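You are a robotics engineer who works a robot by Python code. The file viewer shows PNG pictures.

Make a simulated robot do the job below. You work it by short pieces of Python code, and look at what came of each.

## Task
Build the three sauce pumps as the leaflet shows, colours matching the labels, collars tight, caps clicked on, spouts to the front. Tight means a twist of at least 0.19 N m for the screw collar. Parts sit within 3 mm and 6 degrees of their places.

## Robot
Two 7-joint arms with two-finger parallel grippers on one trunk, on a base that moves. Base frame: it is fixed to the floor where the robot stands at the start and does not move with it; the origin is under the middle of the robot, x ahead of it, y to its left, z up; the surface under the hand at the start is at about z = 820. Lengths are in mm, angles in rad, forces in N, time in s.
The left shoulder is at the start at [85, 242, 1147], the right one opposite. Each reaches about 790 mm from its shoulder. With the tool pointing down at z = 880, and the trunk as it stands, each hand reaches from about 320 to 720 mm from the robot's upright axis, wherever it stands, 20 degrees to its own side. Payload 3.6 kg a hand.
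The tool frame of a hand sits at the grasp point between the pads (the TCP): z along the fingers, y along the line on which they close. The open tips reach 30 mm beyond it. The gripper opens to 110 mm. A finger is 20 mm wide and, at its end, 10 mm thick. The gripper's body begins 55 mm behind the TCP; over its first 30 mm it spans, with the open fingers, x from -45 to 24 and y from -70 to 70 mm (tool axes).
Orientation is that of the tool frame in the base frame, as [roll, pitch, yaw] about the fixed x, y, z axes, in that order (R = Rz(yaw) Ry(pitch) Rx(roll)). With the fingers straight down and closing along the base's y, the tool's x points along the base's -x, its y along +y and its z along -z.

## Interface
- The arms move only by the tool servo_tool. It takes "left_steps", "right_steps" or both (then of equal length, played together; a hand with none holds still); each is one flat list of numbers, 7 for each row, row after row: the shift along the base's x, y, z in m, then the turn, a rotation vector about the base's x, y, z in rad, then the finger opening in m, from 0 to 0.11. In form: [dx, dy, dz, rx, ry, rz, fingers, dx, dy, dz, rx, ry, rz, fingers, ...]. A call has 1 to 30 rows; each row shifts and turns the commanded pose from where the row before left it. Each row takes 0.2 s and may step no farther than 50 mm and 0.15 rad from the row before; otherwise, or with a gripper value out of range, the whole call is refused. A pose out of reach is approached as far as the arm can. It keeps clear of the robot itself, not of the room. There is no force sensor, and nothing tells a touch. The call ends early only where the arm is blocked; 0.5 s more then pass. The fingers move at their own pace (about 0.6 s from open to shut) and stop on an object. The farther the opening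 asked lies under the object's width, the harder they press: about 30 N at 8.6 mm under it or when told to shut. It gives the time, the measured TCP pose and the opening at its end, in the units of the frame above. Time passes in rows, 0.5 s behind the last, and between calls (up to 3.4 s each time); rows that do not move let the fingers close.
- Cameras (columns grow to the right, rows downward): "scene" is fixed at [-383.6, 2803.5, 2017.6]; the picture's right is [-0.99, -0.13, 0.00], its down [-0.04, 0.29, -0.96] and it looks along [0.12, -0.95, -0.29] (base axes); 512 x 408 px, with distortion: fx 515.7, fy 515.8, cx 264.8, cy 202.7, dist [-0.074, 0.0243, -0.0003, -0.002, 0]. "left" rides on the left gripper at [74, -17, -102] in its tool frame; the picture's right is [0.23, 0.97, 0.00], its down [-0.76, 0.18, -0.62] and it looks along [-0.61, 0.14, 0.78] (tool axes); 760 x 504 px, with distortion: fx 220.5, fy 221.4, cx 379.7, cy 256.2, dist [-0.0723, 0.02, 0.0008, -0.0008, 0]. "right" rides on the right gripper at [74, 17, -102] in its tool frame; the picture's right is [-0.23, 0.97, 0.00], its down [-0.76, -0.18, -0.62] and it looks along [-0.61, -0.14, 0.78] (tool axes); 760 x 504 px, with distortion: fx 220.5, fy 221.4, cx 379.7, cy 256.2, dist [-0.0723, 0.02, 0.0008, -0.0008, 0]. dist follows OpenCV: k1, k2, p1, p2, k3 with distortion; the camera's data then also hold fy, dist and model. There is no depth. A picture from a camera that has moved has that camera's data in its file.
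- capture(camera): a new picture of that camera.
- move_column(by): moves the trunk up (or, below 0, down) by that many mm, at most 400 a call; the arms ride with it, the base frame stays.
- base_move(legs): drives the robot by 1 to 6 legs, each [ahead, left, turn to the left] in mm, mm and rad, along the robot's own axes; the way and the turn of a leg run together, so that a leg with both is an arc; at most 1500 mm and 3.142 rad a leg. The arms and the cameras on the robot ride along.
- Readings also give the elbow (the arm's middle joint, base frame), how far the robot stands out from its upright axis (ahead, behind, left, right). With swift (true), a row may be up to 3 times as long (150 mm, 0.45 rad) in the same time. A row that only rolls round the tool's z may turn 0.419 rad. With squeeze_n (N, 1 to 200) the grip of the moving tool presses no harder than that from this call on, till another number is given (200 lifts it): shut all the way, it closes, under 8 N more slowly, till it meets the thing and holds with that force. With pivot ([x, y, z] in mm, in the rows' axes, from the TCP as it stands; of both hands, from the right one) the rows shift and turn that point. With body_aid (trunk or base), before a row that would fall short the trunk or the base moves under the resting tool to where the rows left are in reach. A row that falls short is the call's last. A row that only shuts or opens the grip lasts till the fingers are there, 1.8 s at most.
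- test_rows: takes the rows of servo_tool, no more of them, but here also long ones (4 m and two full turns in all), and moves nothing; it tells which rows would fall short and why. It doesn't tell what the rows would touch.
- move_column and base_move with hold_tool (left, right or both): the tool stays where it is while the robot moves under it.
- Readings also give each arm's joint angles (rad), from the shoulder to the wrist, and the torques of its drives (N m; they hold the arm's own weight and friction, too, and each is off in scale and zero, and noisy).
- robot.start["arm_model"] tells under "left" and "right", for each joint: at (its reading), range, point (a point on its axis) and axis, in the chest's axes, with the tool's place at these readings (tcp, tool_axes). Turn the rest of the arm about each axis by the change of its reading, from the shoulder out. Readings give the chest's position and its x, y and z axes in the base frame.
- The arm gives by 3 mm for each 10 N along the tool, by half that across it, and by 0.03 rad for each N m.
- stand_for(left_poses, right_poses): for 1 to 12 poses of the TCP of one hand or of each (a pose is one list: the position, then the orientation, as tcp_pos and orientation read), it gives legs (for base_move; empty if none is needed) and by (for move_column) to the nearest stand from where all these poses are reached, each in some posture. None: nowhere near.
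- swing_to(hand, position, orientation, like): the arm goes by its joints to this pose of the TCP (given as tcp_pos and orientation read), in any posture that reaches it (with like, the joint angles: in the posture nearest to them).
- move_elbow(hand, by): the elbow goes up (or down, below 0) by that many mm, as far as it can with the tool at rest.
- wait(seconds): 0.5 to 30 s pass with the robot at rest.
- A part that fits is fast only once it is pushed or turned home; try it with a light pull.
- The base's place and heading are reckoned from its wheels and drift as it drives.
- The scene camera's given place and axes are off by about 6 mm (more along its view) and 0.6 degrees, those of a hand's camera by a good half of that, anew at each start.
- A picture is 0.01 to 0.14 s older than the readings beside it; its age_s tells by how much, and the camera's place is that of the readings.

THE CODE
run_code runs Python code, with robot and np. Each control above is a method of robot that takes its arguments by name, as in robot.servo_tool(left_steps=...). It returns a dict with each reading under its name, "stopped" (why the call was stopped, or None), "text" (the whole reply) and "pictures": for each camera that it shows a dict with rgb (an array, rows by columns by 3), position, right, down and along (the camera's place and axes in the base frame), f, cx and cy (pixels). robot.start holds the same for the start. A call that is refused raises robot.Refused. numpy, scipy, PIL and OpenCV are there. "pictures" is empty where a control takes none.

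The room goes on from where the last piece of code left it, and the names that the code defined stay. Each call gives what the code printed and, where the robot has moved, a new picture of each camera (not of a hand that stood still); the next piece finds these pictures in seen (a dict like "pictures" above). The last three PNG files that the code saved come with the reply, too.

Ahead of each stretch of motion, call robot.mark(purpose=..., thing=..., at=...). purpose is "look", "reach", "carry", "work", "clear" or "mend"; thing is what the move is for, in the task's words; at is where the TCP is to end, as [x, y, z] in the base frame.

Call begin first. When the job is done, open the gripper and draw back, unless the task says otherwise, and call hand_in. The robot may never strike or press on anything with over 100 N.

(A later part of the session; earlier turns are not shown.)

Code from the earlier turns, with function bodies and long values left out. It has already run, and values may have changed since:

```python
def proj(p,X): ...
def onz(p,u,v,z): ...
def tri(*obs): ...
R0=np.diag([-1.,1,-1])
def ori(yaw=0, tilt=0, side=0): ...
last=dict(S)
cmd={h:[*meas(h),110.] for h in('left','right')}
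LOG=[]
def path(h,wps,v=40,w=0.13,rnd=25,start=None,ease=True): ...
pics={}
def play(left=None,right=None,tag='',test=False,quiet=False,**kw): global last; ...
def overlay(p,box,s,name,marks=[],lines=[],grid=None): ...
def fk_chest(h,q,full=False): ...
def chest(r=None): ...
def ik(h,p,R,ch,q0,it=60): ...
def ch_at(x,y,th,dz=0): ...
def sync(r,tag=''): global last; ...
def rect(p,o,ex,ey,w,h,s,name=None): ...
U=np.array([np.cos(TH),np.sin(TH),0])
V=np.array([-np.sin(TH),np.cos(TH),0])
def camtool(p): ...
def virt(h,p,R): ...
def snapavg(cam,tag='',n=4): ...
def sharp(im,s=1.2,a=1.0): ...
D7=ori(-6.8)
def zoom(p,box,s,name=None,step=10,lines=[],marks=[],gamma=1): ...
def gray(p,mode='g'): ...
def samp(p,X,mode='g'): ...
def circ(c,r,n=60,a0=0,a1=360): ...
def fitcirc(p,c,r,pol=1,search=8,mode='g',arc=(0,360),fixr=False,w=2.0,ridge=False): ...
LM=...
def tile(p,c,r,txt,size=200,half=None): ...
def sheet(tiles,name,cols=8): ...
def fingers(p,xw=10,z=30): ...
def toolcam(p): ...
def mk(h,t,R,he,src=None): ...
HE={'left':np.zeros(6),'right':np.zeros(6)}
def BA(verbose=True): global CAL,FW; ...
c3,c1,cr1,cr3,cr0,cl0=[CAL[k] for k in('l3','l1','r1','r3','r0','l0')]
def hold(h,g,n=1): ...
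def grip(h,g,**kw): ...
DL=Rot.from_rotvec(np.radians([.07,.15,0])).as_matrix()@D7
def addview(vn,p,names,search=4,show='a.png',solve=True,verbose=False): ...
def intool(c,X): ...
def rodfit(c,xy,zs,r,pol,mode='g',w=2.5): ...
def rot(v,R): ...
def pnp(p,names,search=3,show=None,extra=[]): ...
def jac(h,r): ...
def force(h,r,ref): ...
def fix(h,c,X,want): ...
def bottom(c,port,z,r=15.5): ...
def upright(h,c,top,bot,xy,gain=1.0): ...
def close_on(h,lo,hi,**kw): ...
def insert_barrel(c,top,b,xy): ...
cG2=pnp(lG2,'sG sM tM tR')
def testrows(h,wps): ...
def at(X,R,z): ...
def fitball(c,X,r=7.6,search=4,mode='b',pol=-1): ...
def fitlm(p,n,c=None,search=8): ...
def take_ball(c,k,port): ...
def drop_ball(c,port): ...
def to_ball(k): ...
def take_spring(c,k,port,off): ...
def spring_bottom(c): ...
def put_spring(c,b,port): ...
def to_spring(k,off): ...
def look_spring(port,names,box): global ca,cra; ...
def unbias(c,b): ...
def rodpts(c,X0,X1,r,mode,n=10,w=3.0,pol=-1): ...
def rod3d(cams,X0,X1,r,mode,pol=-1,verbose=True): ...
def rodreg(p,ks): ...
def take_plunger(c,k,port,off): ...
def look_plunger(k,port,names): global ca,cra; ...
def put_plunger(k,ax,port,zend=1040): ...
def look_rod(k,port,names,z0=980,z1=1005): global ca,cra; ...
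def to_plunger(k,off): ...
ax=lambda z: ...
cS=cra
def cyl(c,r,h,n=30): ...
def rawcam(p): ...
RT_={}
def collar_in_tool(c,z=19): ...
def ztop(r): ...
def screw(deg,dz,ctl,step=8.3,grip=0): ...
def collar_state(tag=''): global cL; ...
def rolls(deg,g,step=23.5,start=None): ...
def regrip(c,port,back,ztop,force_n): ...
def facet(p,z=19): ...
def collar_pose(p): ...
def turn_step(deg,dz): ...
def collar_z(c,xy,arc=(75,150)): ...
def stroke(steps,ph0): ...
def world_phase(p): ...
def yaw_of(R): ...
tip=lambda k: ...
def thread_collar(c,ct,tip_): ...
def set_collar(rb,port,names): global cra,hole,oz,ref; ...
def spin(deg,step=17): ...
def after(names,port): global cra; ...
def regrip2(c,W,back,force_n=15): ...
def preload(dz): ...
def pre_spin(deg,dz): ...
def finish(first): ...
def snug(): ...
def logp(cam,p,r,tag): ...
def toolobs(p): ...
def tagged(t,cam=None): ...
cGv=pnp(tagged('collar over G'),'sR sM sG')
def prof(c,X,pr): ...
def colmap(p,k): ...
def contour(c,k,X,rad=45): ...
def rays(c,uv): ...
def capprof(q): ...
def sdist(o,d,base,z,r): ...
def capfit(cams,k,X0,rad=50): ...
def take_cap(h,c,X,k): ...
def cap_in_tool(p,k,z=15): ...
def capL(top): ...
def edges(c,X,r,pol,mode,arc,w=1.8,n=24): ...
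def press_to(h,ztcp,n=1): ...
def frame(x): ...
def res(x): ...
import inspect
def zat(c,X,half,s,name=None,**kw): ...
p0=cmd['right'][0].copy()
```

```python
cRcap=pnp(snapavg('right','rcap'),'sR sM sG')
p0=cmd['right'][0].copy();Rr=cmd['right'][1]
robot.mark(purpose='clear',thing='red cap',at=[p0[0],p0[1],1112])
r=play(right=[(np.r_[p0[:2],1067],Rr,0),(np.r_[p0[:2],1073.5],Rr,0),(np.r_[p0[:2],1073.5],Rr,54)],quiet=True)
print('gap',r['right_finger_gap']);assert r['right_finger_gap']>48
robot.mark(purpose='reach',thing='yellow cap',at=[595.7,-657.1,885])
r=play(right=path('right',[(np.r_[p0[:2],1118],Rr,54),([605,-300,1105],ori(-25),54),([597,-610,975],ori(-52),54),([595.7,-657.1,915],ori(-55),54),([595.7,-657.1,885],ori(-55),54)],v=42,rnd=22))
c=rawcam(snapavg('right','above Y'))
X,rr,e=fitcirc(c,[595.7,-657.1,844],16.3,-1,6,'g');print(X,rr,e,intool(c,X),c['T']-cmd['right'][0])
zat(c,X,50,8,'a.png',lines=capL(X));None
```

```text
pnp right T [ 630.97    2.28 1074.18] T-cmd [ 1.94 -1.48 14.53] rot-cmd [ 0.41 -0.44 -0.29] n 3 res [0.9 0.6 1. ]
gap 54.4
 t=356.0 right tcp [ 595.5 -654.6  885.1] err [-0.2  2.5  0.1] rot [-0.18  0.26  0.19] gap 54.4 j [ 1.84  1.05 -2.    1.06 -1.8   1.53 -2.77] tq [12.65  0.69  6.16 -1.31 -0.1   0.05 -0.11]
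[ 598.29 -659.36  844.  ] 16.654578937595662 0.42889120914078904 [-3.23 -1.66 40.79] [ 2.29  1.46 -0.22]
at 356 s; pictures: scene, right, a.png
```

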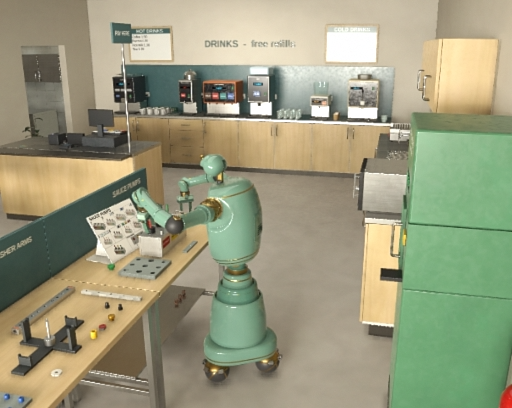

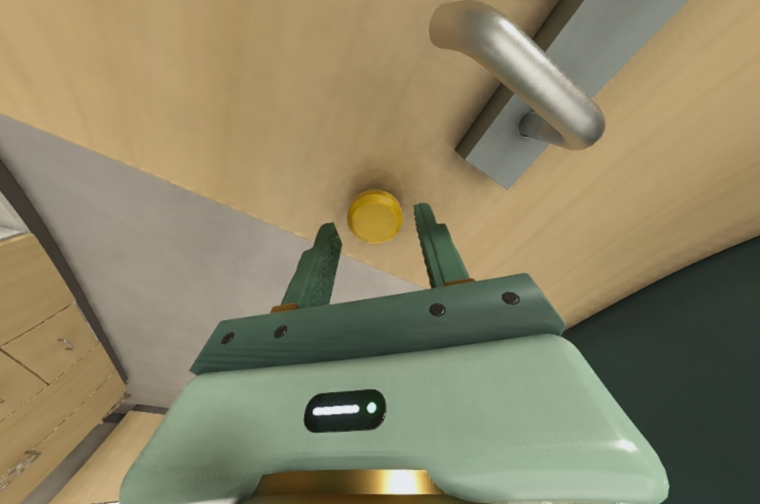

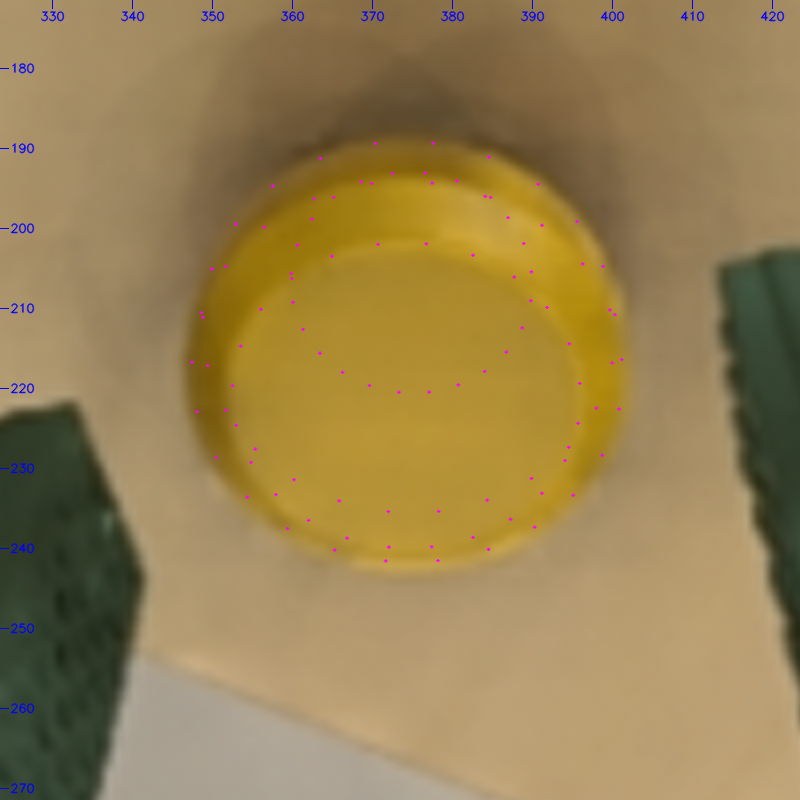

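```python
cYh=c
take_cap('right',c,X,'Y')
pY=snapavg('right','held Y');print(cap_in_tool(pY,'Y'))
# rod position from the left camera and the right view from over the red cap
cl=pnp(snapavg('left','lY0'),'sR sM sG')
RT_['Y']=rod3d([cl,cRcap],np.array([614.5,-122.5,996.32]),np.array([614.5,-122.5,1033.32]),4.5,'y')
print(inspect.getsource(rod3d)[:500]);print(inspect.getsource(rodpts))
zat(cl,[631,3,1040],60,7,'a.png',lines=capL(np.array([631,3,1059.5])));None
```

```text
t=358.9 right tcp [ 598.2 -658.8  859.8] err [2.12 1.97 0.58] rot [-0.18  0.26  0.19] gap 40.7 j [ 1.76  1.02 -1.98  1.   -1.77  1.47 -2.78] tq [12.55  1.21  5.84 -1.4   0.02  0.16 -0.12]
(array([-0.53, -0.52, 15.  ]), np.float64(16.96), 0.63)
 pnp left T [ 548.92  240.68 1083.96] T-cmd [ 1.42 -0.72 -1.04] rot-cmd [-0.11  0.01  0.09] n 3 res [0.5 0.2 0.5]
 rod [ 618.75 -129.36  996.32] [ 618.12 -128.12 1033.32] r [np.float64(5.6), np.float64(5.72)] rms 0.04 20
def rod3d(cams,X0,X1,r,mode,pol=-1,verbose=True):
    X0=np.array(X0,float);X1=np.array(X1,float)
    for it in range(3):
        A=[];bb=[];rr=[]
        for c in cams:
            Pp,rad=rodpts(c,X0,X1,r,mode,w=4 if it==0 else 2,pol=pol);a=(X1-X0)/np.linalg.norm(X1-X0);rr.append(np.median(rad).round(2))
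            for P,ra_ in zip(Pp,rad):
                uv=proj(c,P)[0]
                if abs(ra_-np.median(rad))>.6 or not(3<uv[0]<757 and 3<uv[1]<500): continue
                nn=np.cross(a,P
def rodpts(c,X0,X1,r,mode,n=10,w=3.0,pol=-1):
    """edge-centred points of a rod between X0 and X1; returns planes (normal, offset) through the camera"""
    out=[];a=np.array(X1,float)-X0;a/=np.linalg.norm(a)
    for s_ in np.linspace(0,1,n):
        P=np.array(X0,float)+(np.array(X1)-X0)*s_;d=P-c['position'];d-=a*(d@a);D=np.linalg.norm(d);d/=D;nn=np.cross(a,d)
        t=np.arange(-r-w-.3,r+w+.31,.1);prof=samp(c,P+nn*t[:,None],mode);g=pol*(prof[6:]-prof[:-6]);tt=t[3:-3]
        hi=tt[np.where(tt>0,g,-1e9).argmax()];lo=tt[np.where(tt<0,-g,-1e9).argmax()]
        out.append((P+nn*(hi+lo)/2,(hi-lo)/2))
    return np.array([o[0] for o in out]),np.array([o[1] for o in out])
at 359 s; pictures: scene, right, a.png
```

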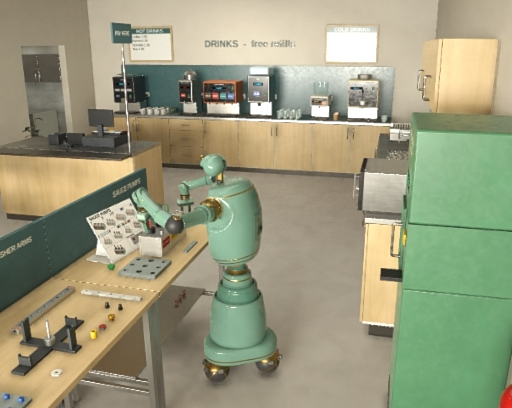

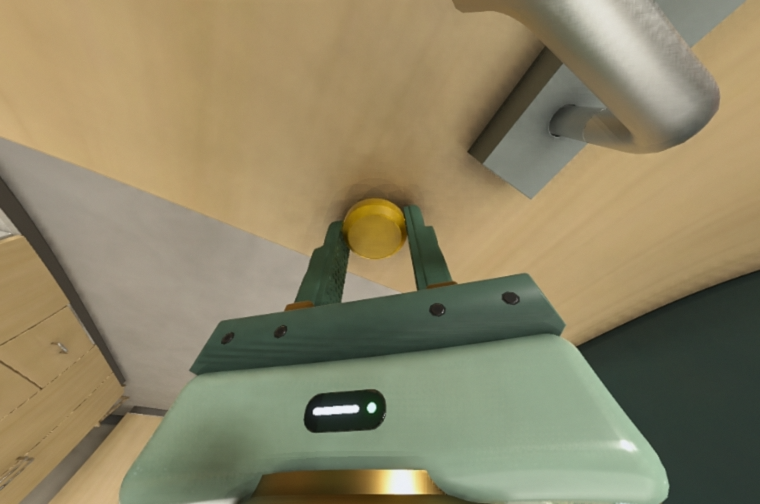

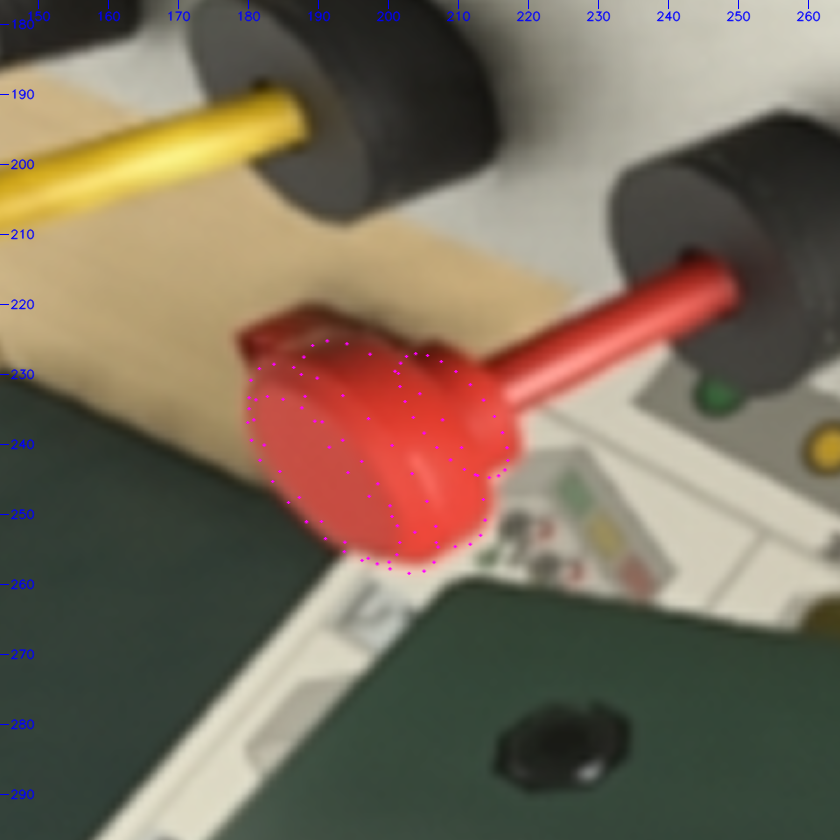

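```python
cYg=rawcam(pY)
p0=cmd['right'][0].copy()
tgt=np.array([614.8,-122.4,1093])-[2,-1,0]
robot.mark(purpose='carry',thing='yellow cap',at=[614.8,-122.4,1075])
r=play(right=path('right',[(p0+[0,0,75],None,0),([598,-590,1000],ori(-50),0),([603,-330,1105],ori(-22),0),(tgt+[-4,-50,8],ori(-9),0),(tgt,D7,0)],v=40,rnd=22))
pr=snapavg('right','hover Y');cr=pnp(pr,'sR sM sG');cl=pnp(snapavg('left','lY1'),'sR sM sG')
ct=cap_in_tool(pr,'Y');print(ct)
RT_['Y']=rod3d([cl,cr],np.array([614.5,-122.5,990.]),np.array([614.5,-122.5,1025.]),5.5,'y')
top=cr['T']+cr['RT']@ct[0];print('cap top',top)
rodL=[np.linspace(RT_['Y'][0],RT_['Y'][1]+(RT_['Y'][1]-RT_['Y'][0])*18.5/35,12)]
sheet([zat(cr,[615,-122,1040],50,6,lines=capL(top)+rodL),zat(cl,[615,-122,1040],37.5,8,lines=capL(top)+rodL)],'a.png',2)
```

```text
t=363.1 right tcp [ 615.9 -119.3 1092.1] err [ 3.1  2.1 -0.9] rot [0.16 0.1  0.12] gap 40.7 j [ 2.18  0.15 -1.74  1.4  -1.74  1.89 -2.54] tq [14.52  3.29  6.89 -2.35 -0.04  0.11 -0.19]
 pnp right T [ 616.96 -121.85 1091.07] T-cmd [ 4.16 -0.45 -1.93] rot-cmd [0.1  0.13 0.03] n 3 res [0.6 0.4 1.4]
 pnp left T [ 549.02  240.41 1083.66] T-cmd [ 1.52 -0.99 -1.34] rot-cmd [-0.13  0.01  0.08] n 3 res [0.3 0.3 0.6]
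(array([ 0.33, -1.51, 15.  ]), np.float64(16.0), 0.37)
 rod [ 616.4 -122.7  990. ] [ 616.09 -121.92 1025.  ] r [np.float64(5.55), np.float64(6.1)] rms 0.24 19
cap top [ 616.42 -123.29 1076.07]
at 363 s; pictures: scene, right, a.png
```

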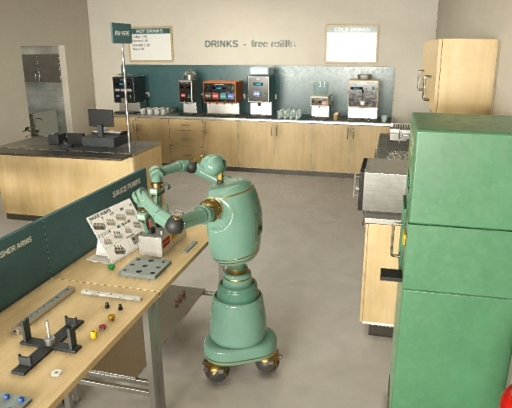

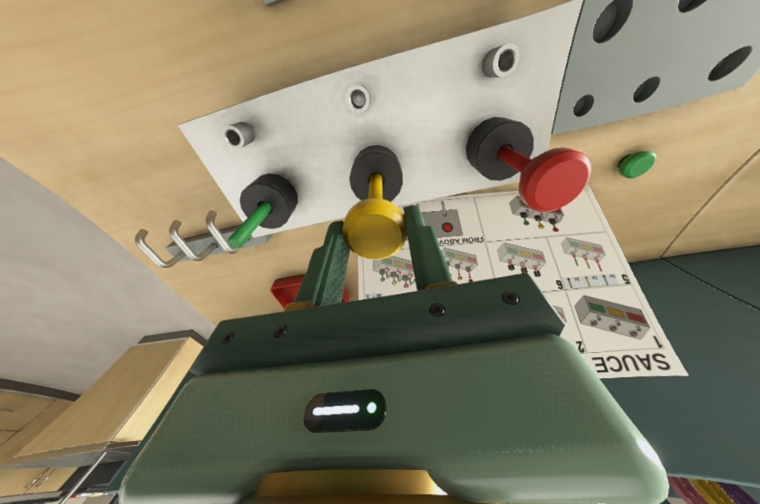

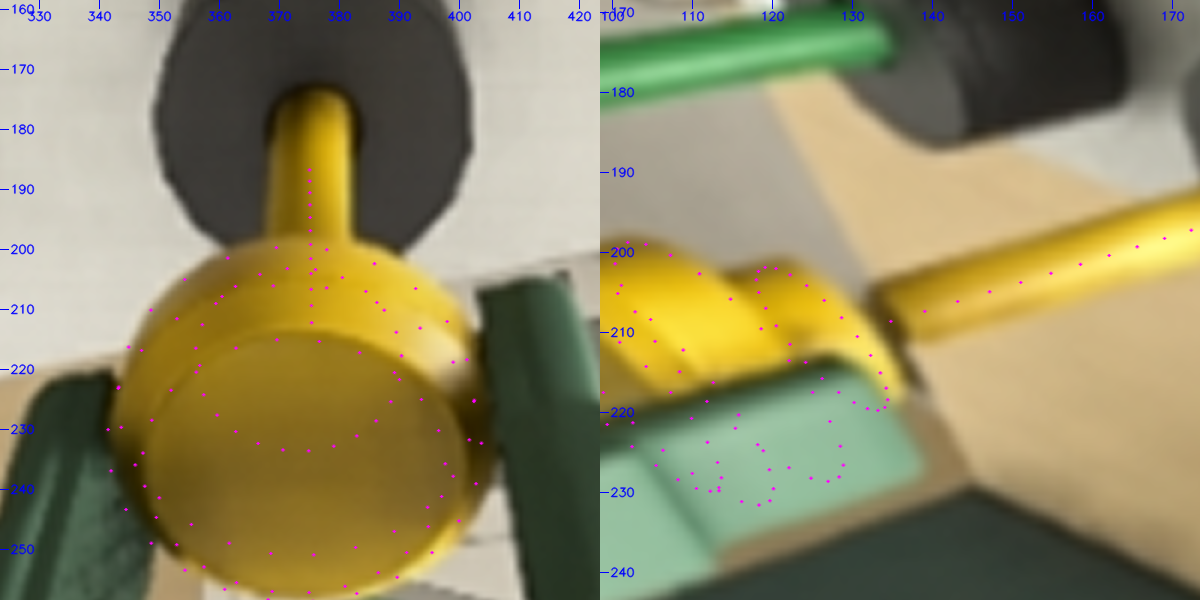

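```python
cc=mk('right',np.zeros(3),R0,HE['right'],pr)
for pol in(1,-1):
    a=fitcirc(cc,[0,0,-15],16.3,pol,0,'g',arc=(80,280),w=1.5);print(pol,R0.T@a[0],a[1:])
def sil(c,X0,X1,r,n=14):
    a=X1-X0;a=a/np.linalg.norm(a);nn=np.cross(a,X0-c['position']);nn/=np.linalg.norm(nn)
    return [np.linspace(X0+s*r*nn,X1+s*r*nn,n) for s in(-1,1)]
top=cr['T']+cr['RT']@np.array([0.3,-0.2,15]);print(top)
X0=np.array([616.4,-122.7,980]);X1=np.array([616,-122,1043])
prr=tagged('rcap');cc2=mk('right',np.zeros(3),R0,HE['right'],prr)
L0=capL(R0@np.array([0.3,-0.2,15]))
sheet([zat(cc,[0,0,-20],40,7.5,lines=L0),zat(cc2,[0,0,-20],40,7.5,lines=L0),zat(cr,[615,-122,1000],30,10,lines=sil(cr,X0,X1,5.7)),zat(cl,[615,-122,1030],30,10,lines=capL(top)+sil(cl,X0,X1,5.7))],'a.png',2)
```

```text
1 [ 1.81  0.11 15.  ] (np.float64(15.531927895481342), 0.45455793931999094)
-1 [-1.05 -0.53 15.  ] (np.float64(17.239157226475946), 0.37645940350746315)
[ 616.6  -121.99 1076.07]
at 363 s; pictures: a.png
```

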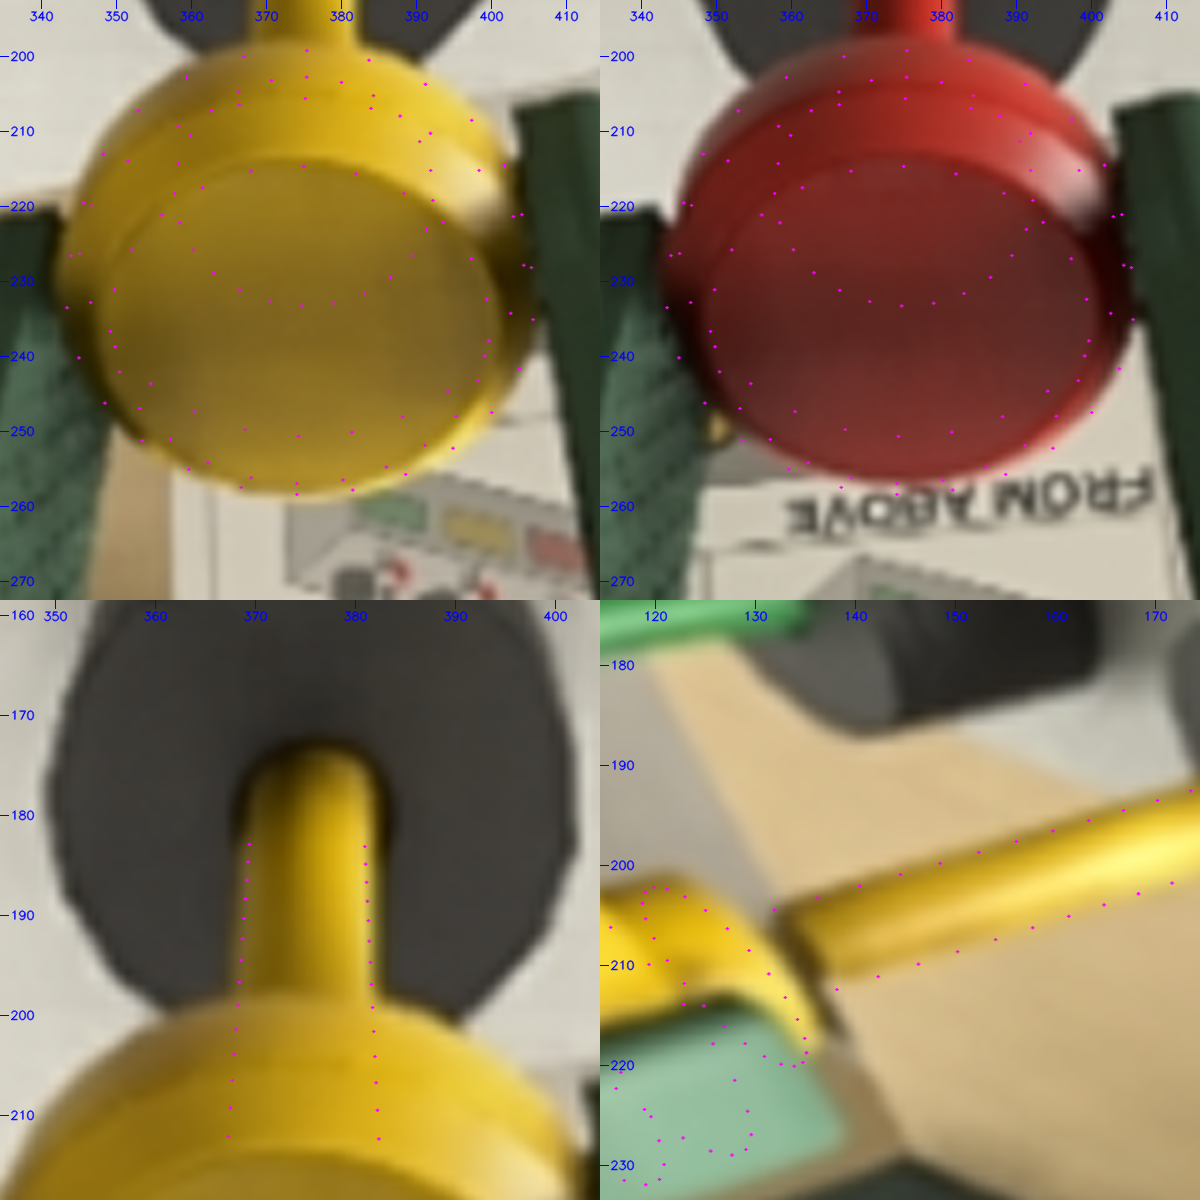

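```python
ref=last;oz=rawcam(pr)['T'][2]-cmd['right'][0][2];print(oz)
robot.mark(purpose='work',thing='yellow cap',at=[616,-122,1075])
p0=cmd['right'][0].copy()
r=play(right=path('right',[(np.r_[p0[0]-0.4,p0[1],1075-oz],None,0)],v=7),quiet=True)
c=rawcam(snapavg('right'));print(c['T'],force('right',r,ref)[:3])
cl=pnp(snapavg('left','lY2'),'sR sM sG');cr=pnp(pics['right'],'sR sM sG')
top=cr['T']+cr['RT']@np.array([0.3,-0.2,15]);print(top)
cc=mk('right',np.zeros(3),R0,HE['right'],pics['right'])
sheet([zat(cc,[0,0,-20],40,7.5,lines=L0),zat(cl,[615,-122,1030],30,10,lines=capL(top)+sil(cl,X0,X1,5.7))],'a.png',2)
```

```text
-1.4070341398598885
[ 615.9  -121.14 1076.11] [-0.16  0.24  0.12]
 pnp left T [ 548.99  240.54 1083.66] T-cmd [ 1.49 -0.86 -1.34] rot-cmd [-0.12  0.    0.09] n 3 res [0.4 0.1 0.5]
 pnp right T [ 615.64 -122.34 1075.5 ] T-cmd [ 3.24 -0.94 -0.91] rot-cmd [0.03 0.08 0.02] n 3 res [0.5 0.3 1.2]
[ 615.3 -122.5 1060.5]
at 364 s; pictures: scene, right, a.png
```

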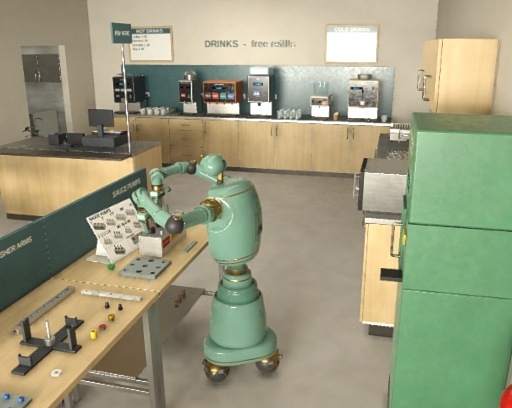

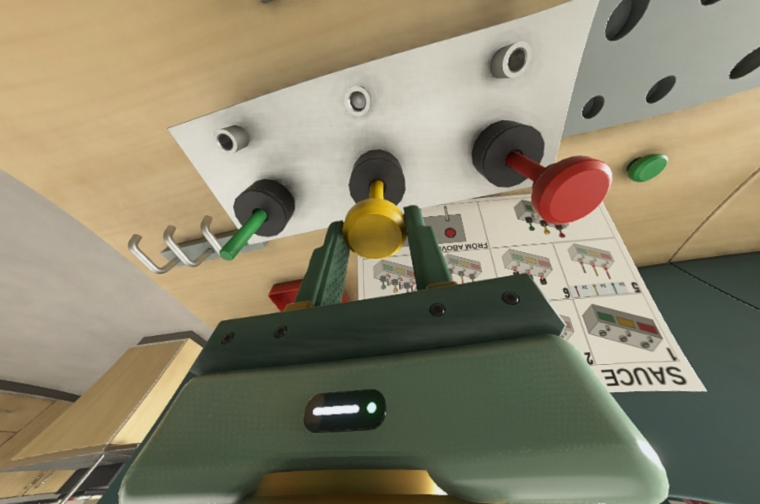

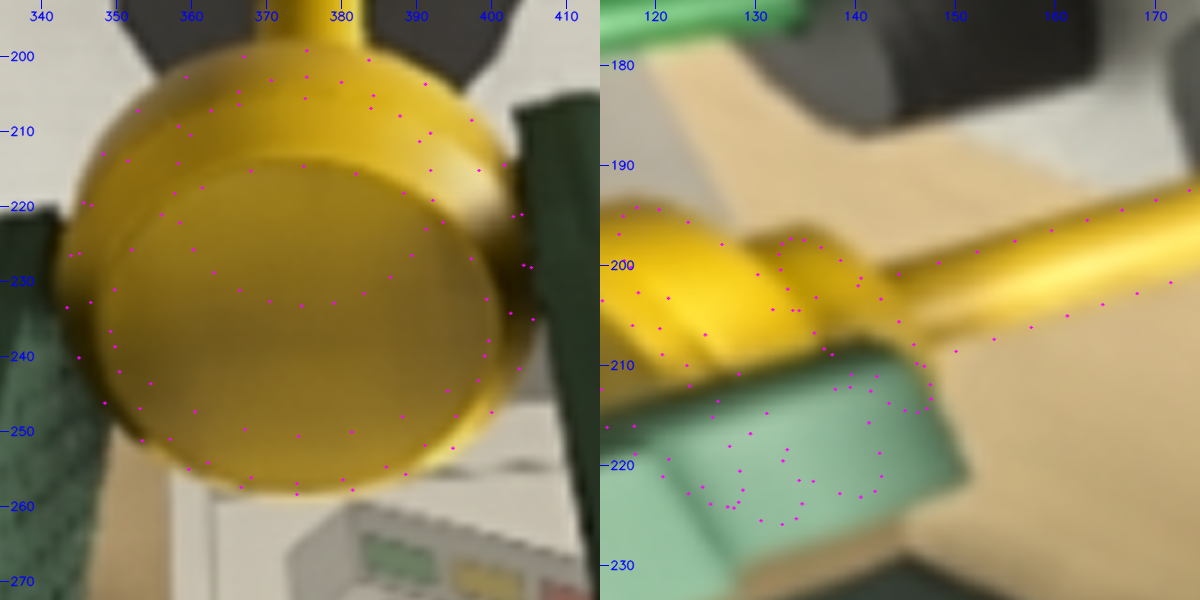

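```python
ref=last
press_to('right',1062,4)
cr=pnp(snapavg('right'),'sR sM sG');cl=pnp(snapavg('left','lY3'),'sR sM sG')
top=cr['T']+cr['RT']@np.array([0.3,-0.2,15]);print(top)
cc=mk('right',np.zeros(3),R0,HE['right'],pics['right'])
sheet([zat(cc,[0,0,-20],40,7.5,lines=L0),zat(cl,[615,-122,1030],30,10,lines=capL(top)+sil(cl,X0,X1,5.7))],'a.png',2)
```

```text
aim 1062.0 at 1072.8 xy [ 614.47 -121.08] F [  0.97   2.9  -20.31] gap 40.7
 pnp right T [ 614.52 -122.03 1072.17] T-cmd [ 2.12 -0.63  8.76] rot-cmd [-0.01 -0.54 -0.05] n 3 res [0.7 0.4 1.1]
 pnp left T [ 548.04  240.63 1084.5 ] T-cmd [ 0.54 -0.77 -0.5 ] rot-cmd [-0.05 -0.07  0.05] n 3 res [0.2 0.3 0.6]
[ 614.34 -122.19 1057.17]
at 365 s; pictures: scene, right, a.png
```

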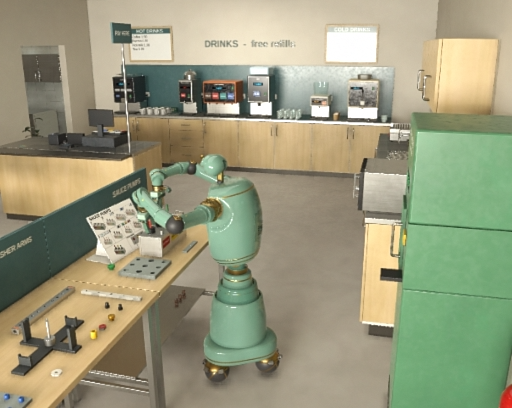

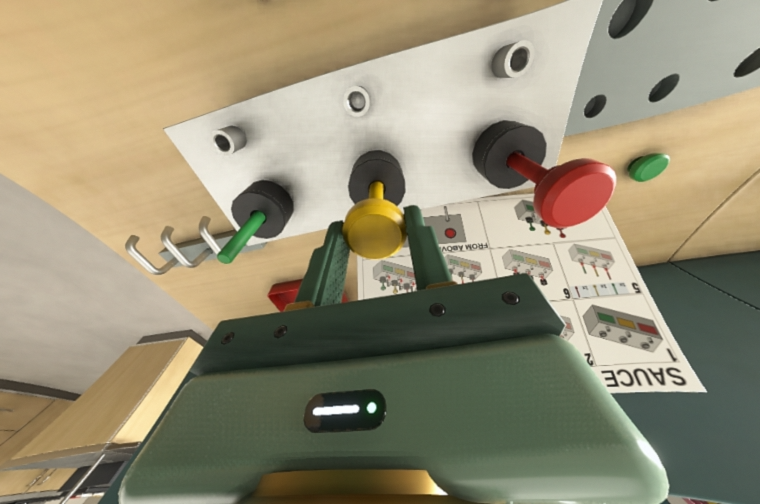

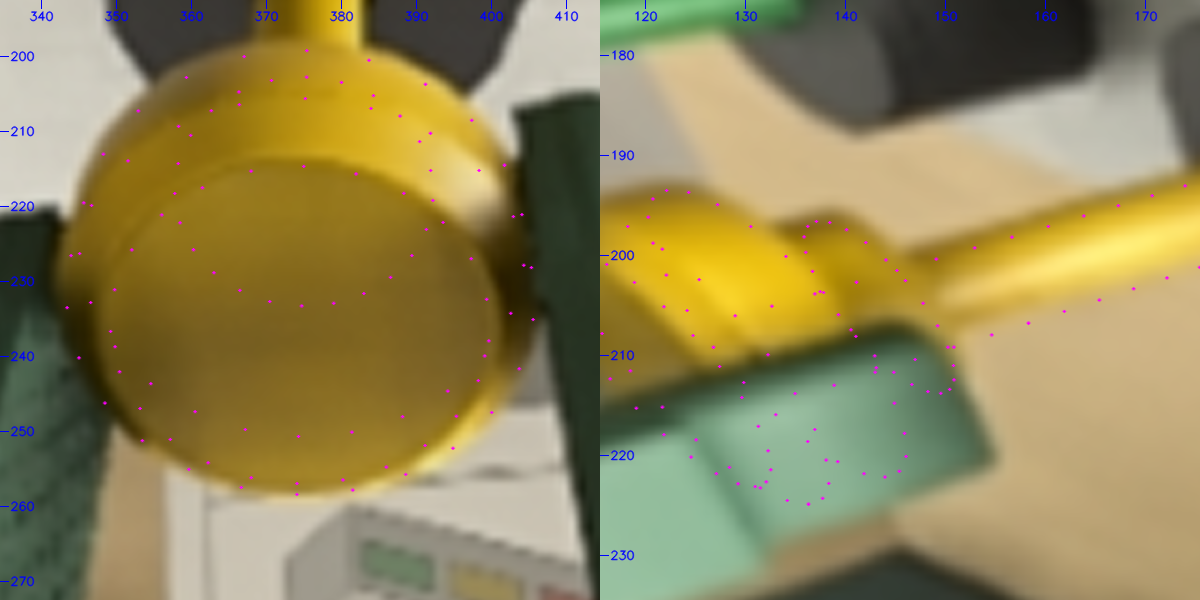

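```python
z1,F1=press_to('right',1057,2)
cr=pnp(snapavg('right','Ypress'),'sR sM sG');cl=pnp(snapavg('left','lY4'),'sR sM sG')
top=cr['T']+cr['RT']@np.array([0.3,-0.2,15]);print(top)
cc=mk('right',np.zeros(3),R0,HE['right'],pics['right'])
sheet([zat(cc,[0,0,-20],40,7.5,lines=L0),zat(cl,[615,-122,1030],30,10,lines=capL(top)+sil(cl,X0,X1,5.7))],'a.png',2)
```

```text
aim 1057.0 at 1072.4 xy [ 614.66 -121.03] F [ -4.83  -0.7  -33.06] gap 40.7
 pnp right T [ 614.49 -122.41 1071.88] T-cmd [ 2.09 -1.01 13.47] rot-cmd [ 0.23 -0.61 -0.11] n 3 res [0.6 0.2 0.9]
 pnp left T [ 547.5   240.73 1084.6 ] T-cmd [ 0.   -0.67 -0.4 ] rot-cmd [-0.06 -0.08  0.06] n 3 res [0.2 0.1 0.5]
[ 614.33 -122.51 1056.88]
at 366 s; pictures: scene, a.png
```

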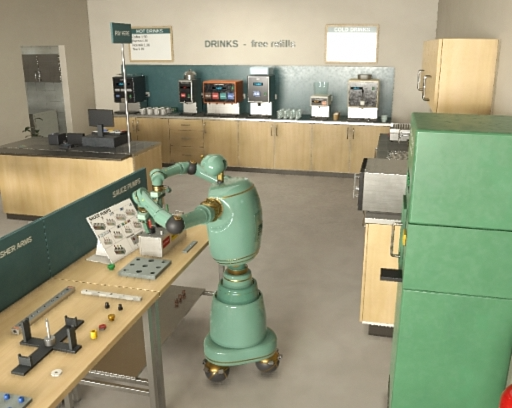

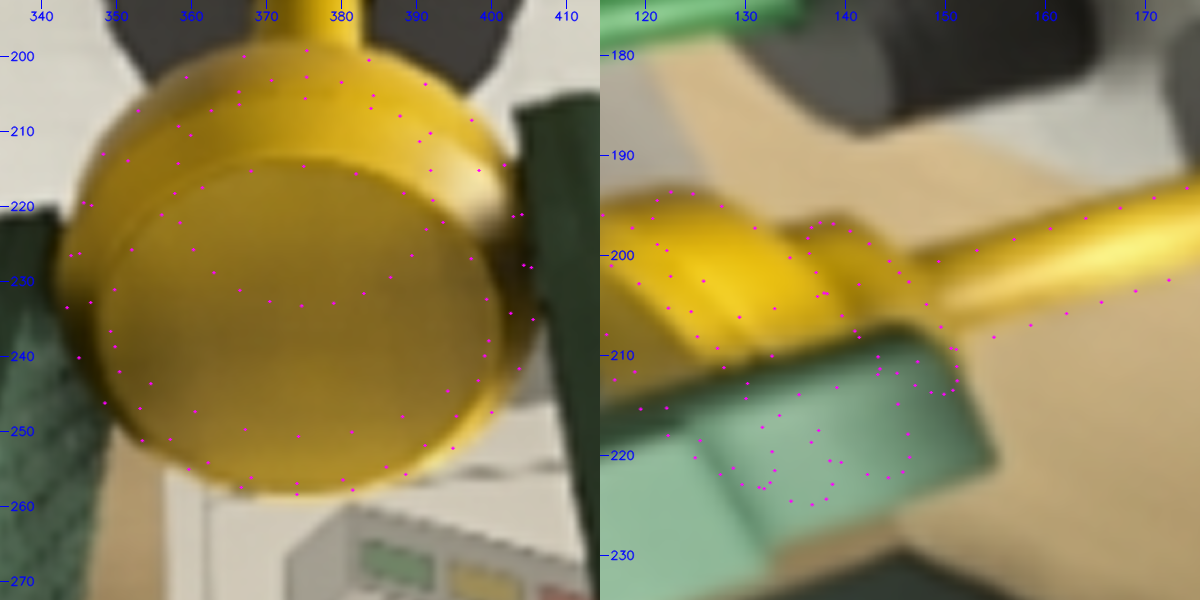

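```python
robot.mark(purpose='work',thing='yellow cap',at=[615,-122,1093])
p0=cmd['right'][0].copy()
r=play(right=path('right',[(np.r_[p0[:2],1093-oz],None,0)],v=14),quiet=True)
cr=pnp(snapavg('right','Ypull'),'sR sM sG');cl=pnp(snapavg('left','lY5'),'sR sM sG')
top=cr['T']+cr['RT']@np.array([0.3,-0.2,15]);print(top)
cc=mk('right',np.zeros(3),R0,HE['right'],pics['right'])
sheet([zat(cc,[0,0,-20],40,7.5,lines=L0),zat(cl,[615,-122,1030],30,10)],'a.png',2)
```

```text
pnp right T [ 614.88 -122.23 1092.8 ] T-cmd [ 2.48 -0.83 -1.61] rot-cmd [ 0.26 -0.29  0.02] n 3 res [0.7 0.2 1.4]
 pnp left T [ 548.56  240.98 1084.16] T-cmd [ 1.06 -0.42 -0.84] rot-cmd [-0.11  0.02  0.15] n 3 res [0.6 0.4 0.7]
[ 614.64 -122.32 1077.8 ]
at 367 s; pictures: scene, right, a.png
```

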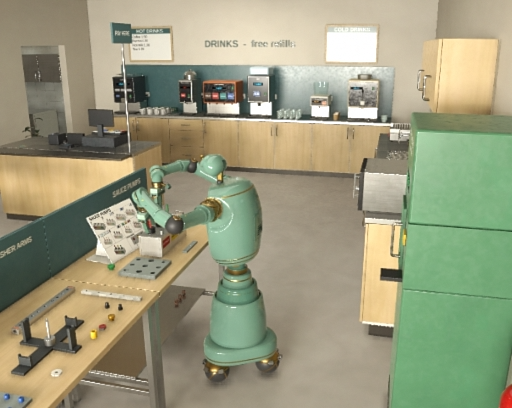

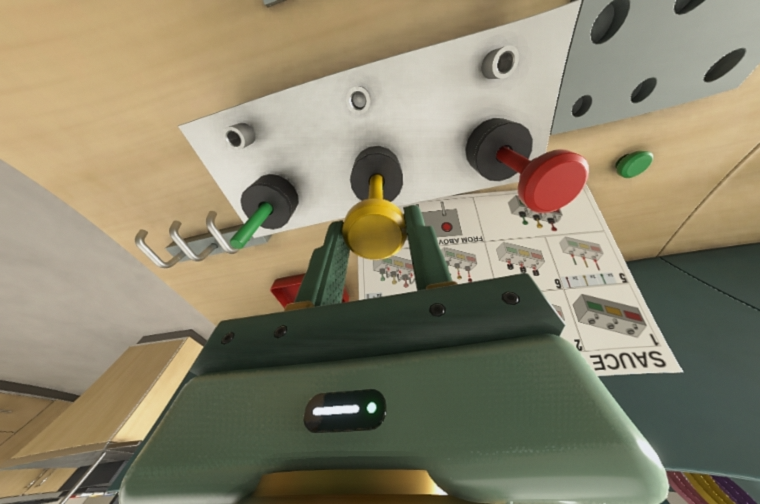

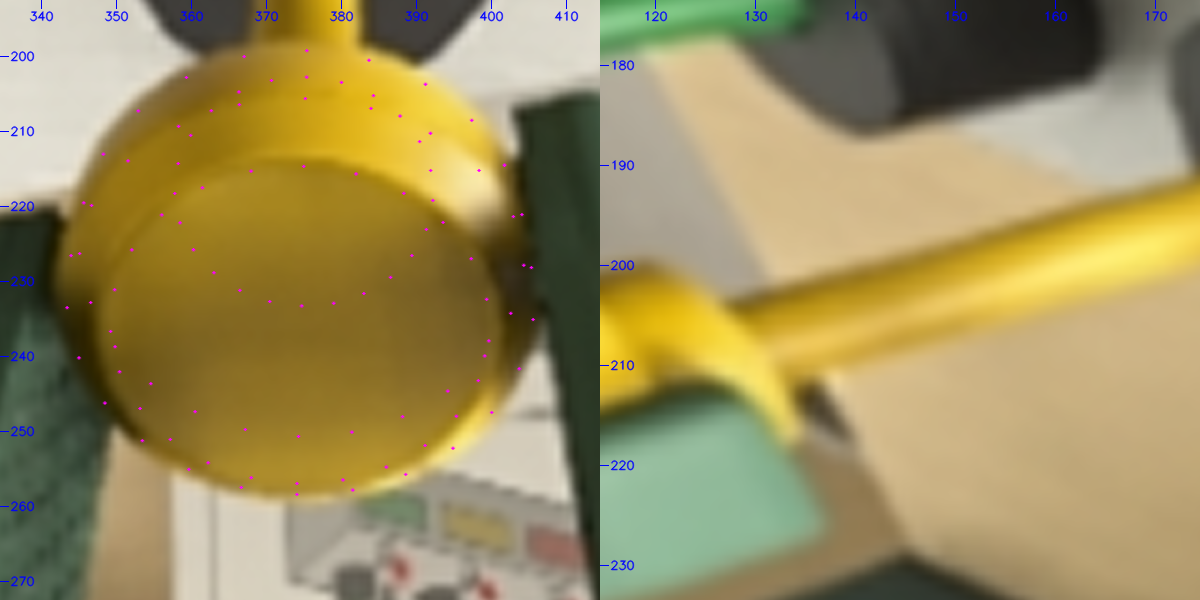

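```python
print('leaflet corner',onz(cr,591,186,820),onz(cRcap,523,200,820))
print('top corner',tri((cr,682,372),(cYh if False else tagged('Ypress') if 'T' in tagged('Ypress') else rawcam(tagged('Ypress')),707,391)))
print('green cap',fitcirc(cr,[778.1,275,844],16.3,1,6,'g'),fitcirc(cRcap,[778.1,275,844],16.3,1,6,'g'))
print(yaw_of(DL),last['left_joint angles'])
for yw in (-10,0,10,20):
    wps=[([700,270,1000],ori(yw)),([778,275,885],ori(yw)),([778,275,858],ori(yw)),([760,260,1000],ori(yw)),([690,120,1125],ori(yw-10)),([610,-180,1125],DL),([600,-245,1093],DL),([600,-245,1058],DL)]
    print(yw,testrows('left',wps))
    q=last['left_joint angles']
    for w in wps:
        q,e1,e2,el=ik('left',w[0],w[1],chest(),q);print('   ',np.round(q,2),round(e1,1),round(e2,1),np.round(el))
for P,R in [([590,-440,1080],ori(-7,0,15)),([600,-430,1090],ori(-7,0,12)),([560,-440,1080],ori(-7,0,15)),([620,-430,1090],ori(-7,0,15))]:
    c=mk('right',np.array(P,float),R,HE['right']);print(P,np.round(c['position']),np.round(proj(c,[[600,-245,1043],[600,-245,1075],LM['sG'],LM['sM'],[660,-415,886]])).tolist())
```

```text
leaflet corner [806.6  228.66 820.  ] [801.62 220.72 820.  ]
top corner (array([ 910.29,  158.87, 1092.02]), [1.1, 1.1])
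green cap (array([779.87, 272.64, 844.  ]), np.float64(16.02692353216894), 0.9082668214229856) (array([776.97, 273.61, 844.  ]), np.float64(19.043298114933503), 0.5127710069909751)
-6.7999289968217775 [1.918, 1.428, -1.361, 2.002, 2.773, -2.108, 1.342]
-10 left hand would fall short: row 6, 7, 8 (row 6: the arm would meet the other arm; short by 142.0 mm and 0.105 rad; the last pose is in reach with the trunk moved by -200.0 mm; with body_aid the robot looks for a place from which the rows are in reach)
    [ 1.81  1.03 -1.52  1.49  2.29 -2.06  1.09] 0.0 0.0 [ 443.  399. 1160.]
    [ 1.46  0.73 -1.23  0.94  1.92 -1.89  0.71] 0.0 0.0 [ 494.  328. 1086.]
    [ 1.38  0.7  -1.14  0.9   1.83 -1.87  0.67] 0.0 0.0 [ 493.  321. 1067.]
    [ 1.74  0.82 -1.4   1.13  2.22 -2.12  0.97] 0.0 0.0 [ 487.  349. 1151.]
    [ 2.19  0.69 -1.71  1.44  2.65 -2.19  1.29] 0.0 0.0 [ 487.  316. 1253.]
    [ 2.1  -0.07 -1.52  1.11  2.64 -2.18  1.96] 0.0 0.0 [ 514.   86. 1256.]
    [ 2.   -0.3  -1.43  0.85  2.49 -2.21  1.96] 0.0 0.0 [ 496.   18. 1222.]
    [ 1.93 -0.28 -1.46  0.92  2.41 -2.14  1.95] 0.0 0.0 [ 504.   24. 1202.]
0 left hand would fall short: row 6, 7, 8 (row 6: the arm would meet the other arm; short by 142.0 mm and 0.017 rad; the last pose is in reach with the trunk moved by -200.0 mm; with body_aid the robot looks for a place from which the rows are in reach)
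    [ 1.81  1.03 -1.53  1.49  2.29 -2.06  1.26] 0.0 0.0 [ 443.  399. 1161.]
    [ 1.47  0.73 -1.23  0.94  1.92 -1.89  0.89] 0.0 0.0 [ 494.  328. 1086.]
    [ 1.38  0.7  -1.14  0.9   1.83 -1.87  0.85] 0.0 0.0 [ 493.  321. 1067.]
    [ 1.74  0.82 -1.4   1.13  2.23 -2.12  1.15] 0.0 0.0 [ 487.  349. 1151.]
    [ 2.19  0.69 -1.71  1.44  2.65 -2.18  1.46] 0.0 0.0 [ 486.  316. 1254.]
    [ 2.1  -0.07 -1.52  1.11  2.64 -2.18  1.96] 0.0 0.0 [ 514.   86. 1256.]
    [ 2.   -0.3  -1.43  0.85  2.49 -2.21  1.96] 0.0 0.0 [ 496.   18. 1222.]
    [ 1.93 -0.28 -1.46  0.92  2.41 -2.14  1.95] 0.0 0.0 [ 504.   24. 1202.]
10 left hand would fall short: row 6, 7, 8 (row 6: the arm would meet the other arm; short by 143.0 mm and 0.052 rad; the last pose is in reach with the trunk moved by -200.0 mm; with body_aid the robot looks for a place from which the rows are in reach)
    [ 1.82  1.03 -1.53  1.49  2.29 -2.05  1.43] 0.0 0.0 [ 443.  399. 1162.]
    [ 1.47  0.73 -1.24  0.94  1.92 -1.89  1.06] 0.0 0.0 [ 494.  328. 1087.]
    [ 1.38  0.7  -1.14  0.9   1.83 -1.86  1.02] 0.0 0.0 [ 493.  321. 1067.]
    [ 1.75  0.82 -1.41  1.13  2.23 -2.12  1.32] 0.0 0.0 [ 487.  349. 1152.]
    [ 2.19  0.69 -1.72  1.44  2.65 -2.18  1.63] 0.0 0.0 [ 486.  316. 1255.]
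    [ 2.1  -0.07 -1.52  1.11  2.64 -2.18  1.96] 0.0 0.0 [ 514.   86. 1256.]
    [ 2.   -0.3  -1.43  0.85  2.49 -2.21  1.96] 0.0 0.0 [ 496.   18. 1222.]
    [ 1.93 -0.28 -1.46  0.92  2.41 -2.14  1.95] 0.0 0.0 [ 504.   24. 1202.]
20 left hand would fall short: row 6, 7, 8 (row 6: the arm would meet the other arm; short by 144.0 mm and 0.14 rad; the last pose is in reach with the trunk moved by -200.0 mm; with body_aid the robot looks for a place from which the rows are in reach)
    [ 1.83  1.03 -1.55  1.49  2.29 -2.04  1.6 ] 0.0 0.0 [ 442.  399. 1163.]
    [ 1.47  0.73 -1.24  0.94  1.93 -1.89  1.24] 0.0 0.0 [ 494.  328. 1087.]
    [ 1.38  0.7  -1.14  0.9   1.83 -1.86  1.2 ] 0.0 0.0 [ 493.  321. 1067.]
    [ 1.75  0.82 -1.42  1.13  2.23 -2.11  1.49] 0.0 0.0 [ 487.  349. 1152.]
    [ 2.2   0.69 -1.73  1.44  2.65 -2.17  1.79] 0.0 0.0 [ 485.  316. 1257.]
    [ 2.1  -0.07 -1.52  1.11  2.64 -2.18  1.96] 0.0 0.0 [ 514.   86. 1256.]
    [ 2.   -0.3  -1.43  0.85  2.49 -2.21  1.96] 0.0 0.0 [ 496.   18. 1222.]
    [ 1.93 -0.28 -1.46  0.92  2.41 -2.14  1.95] 0.0 0.0 [ 504.   24. 1202.]
[590, -440, 1080] [ 513. -437. 1184.] [[591.0, 131.0], [641.0, 135.0], [527.0, 35.0], [658.0, -11.0], [376.0, 208.0]]
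[600, -430, 1090] [ 524. -422. 1195.] [[585.0, 121.0], [634.0, 125.0], [524.0, 22.0], [675.0, -35.0], [373.0, 200.0]]
[560, -440, 1080] [ 483. -437. 1184.] [[583.0, 167.0], [624.0, 178.0], [525.0, 76.0], [637.0, 41.0], [382.0, 224.0]]
[620, -430, 1090] [ 543. -427. 1194.] [[576.0, 92.0], [628.0, 88.0], [510.0, -6.0], [656.0, -63.0], [360.0, 190.0]]
at 367 s; pictures: scene
```

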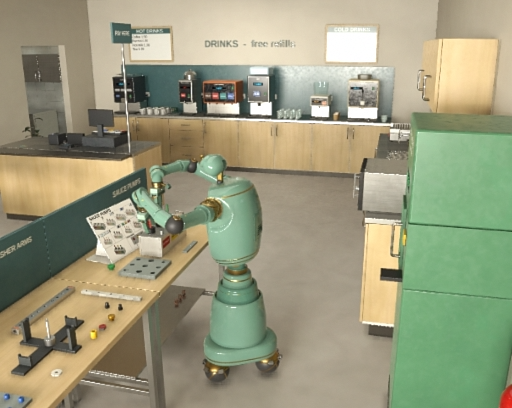

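```python
cands=[(i,x['tag'],x['cam'],np.round(x['position']).tolist(),np.round(proj(x,[[804,224,820],[900,200,1090]])).tolist()) for i,x in enumerate(LOG) if x['cam']!='scene' and x['tag']]
for c_ in cands:
    a=np.array(c_[4])
    if (a[:,0]>0).all() and (a[:,0]<760).all() and (a[:,1]>0).all() and (a[:,1]<400).all(): print(c_)
```

```text
(1, 'start', 'right', [349.0, -111.0, 1331.0], [[526.0, 246.0], [566.0, 351.0]])
(2, 'start', 'left', [364.0, 251.0, 1262.0], [[334.0, 276.0], [299.0, 394.0]])
(4, 'stand1', 'right', [456.0, -218.0, 1330.0], [[596.0, 183.0], [692.0, 294.0]])
(5, 'stand1', 'left', [513.0, 139.0, 1263.0], [[401.0, 239.0], [390.0, 370.0]])
(6, 'leaflet', 'left', [617.0, 48.0, 1147.0], [[605.0, 51.0], [588.0, 307.0]])
(7, 'leaflet', 'left', [617.0, 48.0, 1147.0], [[605.0, 51.0], [588.0, 307.0]])
(77, 'collar over R', 'right', [561.0, 29.0, 1214.0], [[519.0, 194.0], [602.0, 358.0]])
(116, 'collar over M', 'right', [542.0, -104.0, 1206.0], [[572.0, 206.0], [675.0, 372.0]])
(147, 'cap over R', 'right', [561.0, 30.0, 1196.0], [[523.0, 199.0], [612.0, 374.0]])
(161, 'rcap', 'right', [558.0, 31.0, 1176.0], [[526.0, 201.0], [621.0, 386.0]])
(165, 'hover Y', 'right', [546.0, -93.0, 1193.0], [[591.0, 187.0], [755.0, 370.0]])
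(175, 'Ypull', 'right', [543.0, -94.0, 1196.0], [[589.0, 185.0], [743.0, 363.0]])
at 367 s; pictures: none, as the robot has not moved
```

```python
A=np.array([804,224,820.]);B=np.array([910,159,1092.])
E=[np.linspace(A,B,20),circ([778,275,844],20,16)]
ims=[zoom(rawcam(LOG[i]) if i>6 else LOG[i],[330,0,760,450],1.45,step=50,lines=E) for i in (4,5,6,165)]
sheet(ims,'a.png',2)
```

```text
at 367 s; pictures: a.png
```

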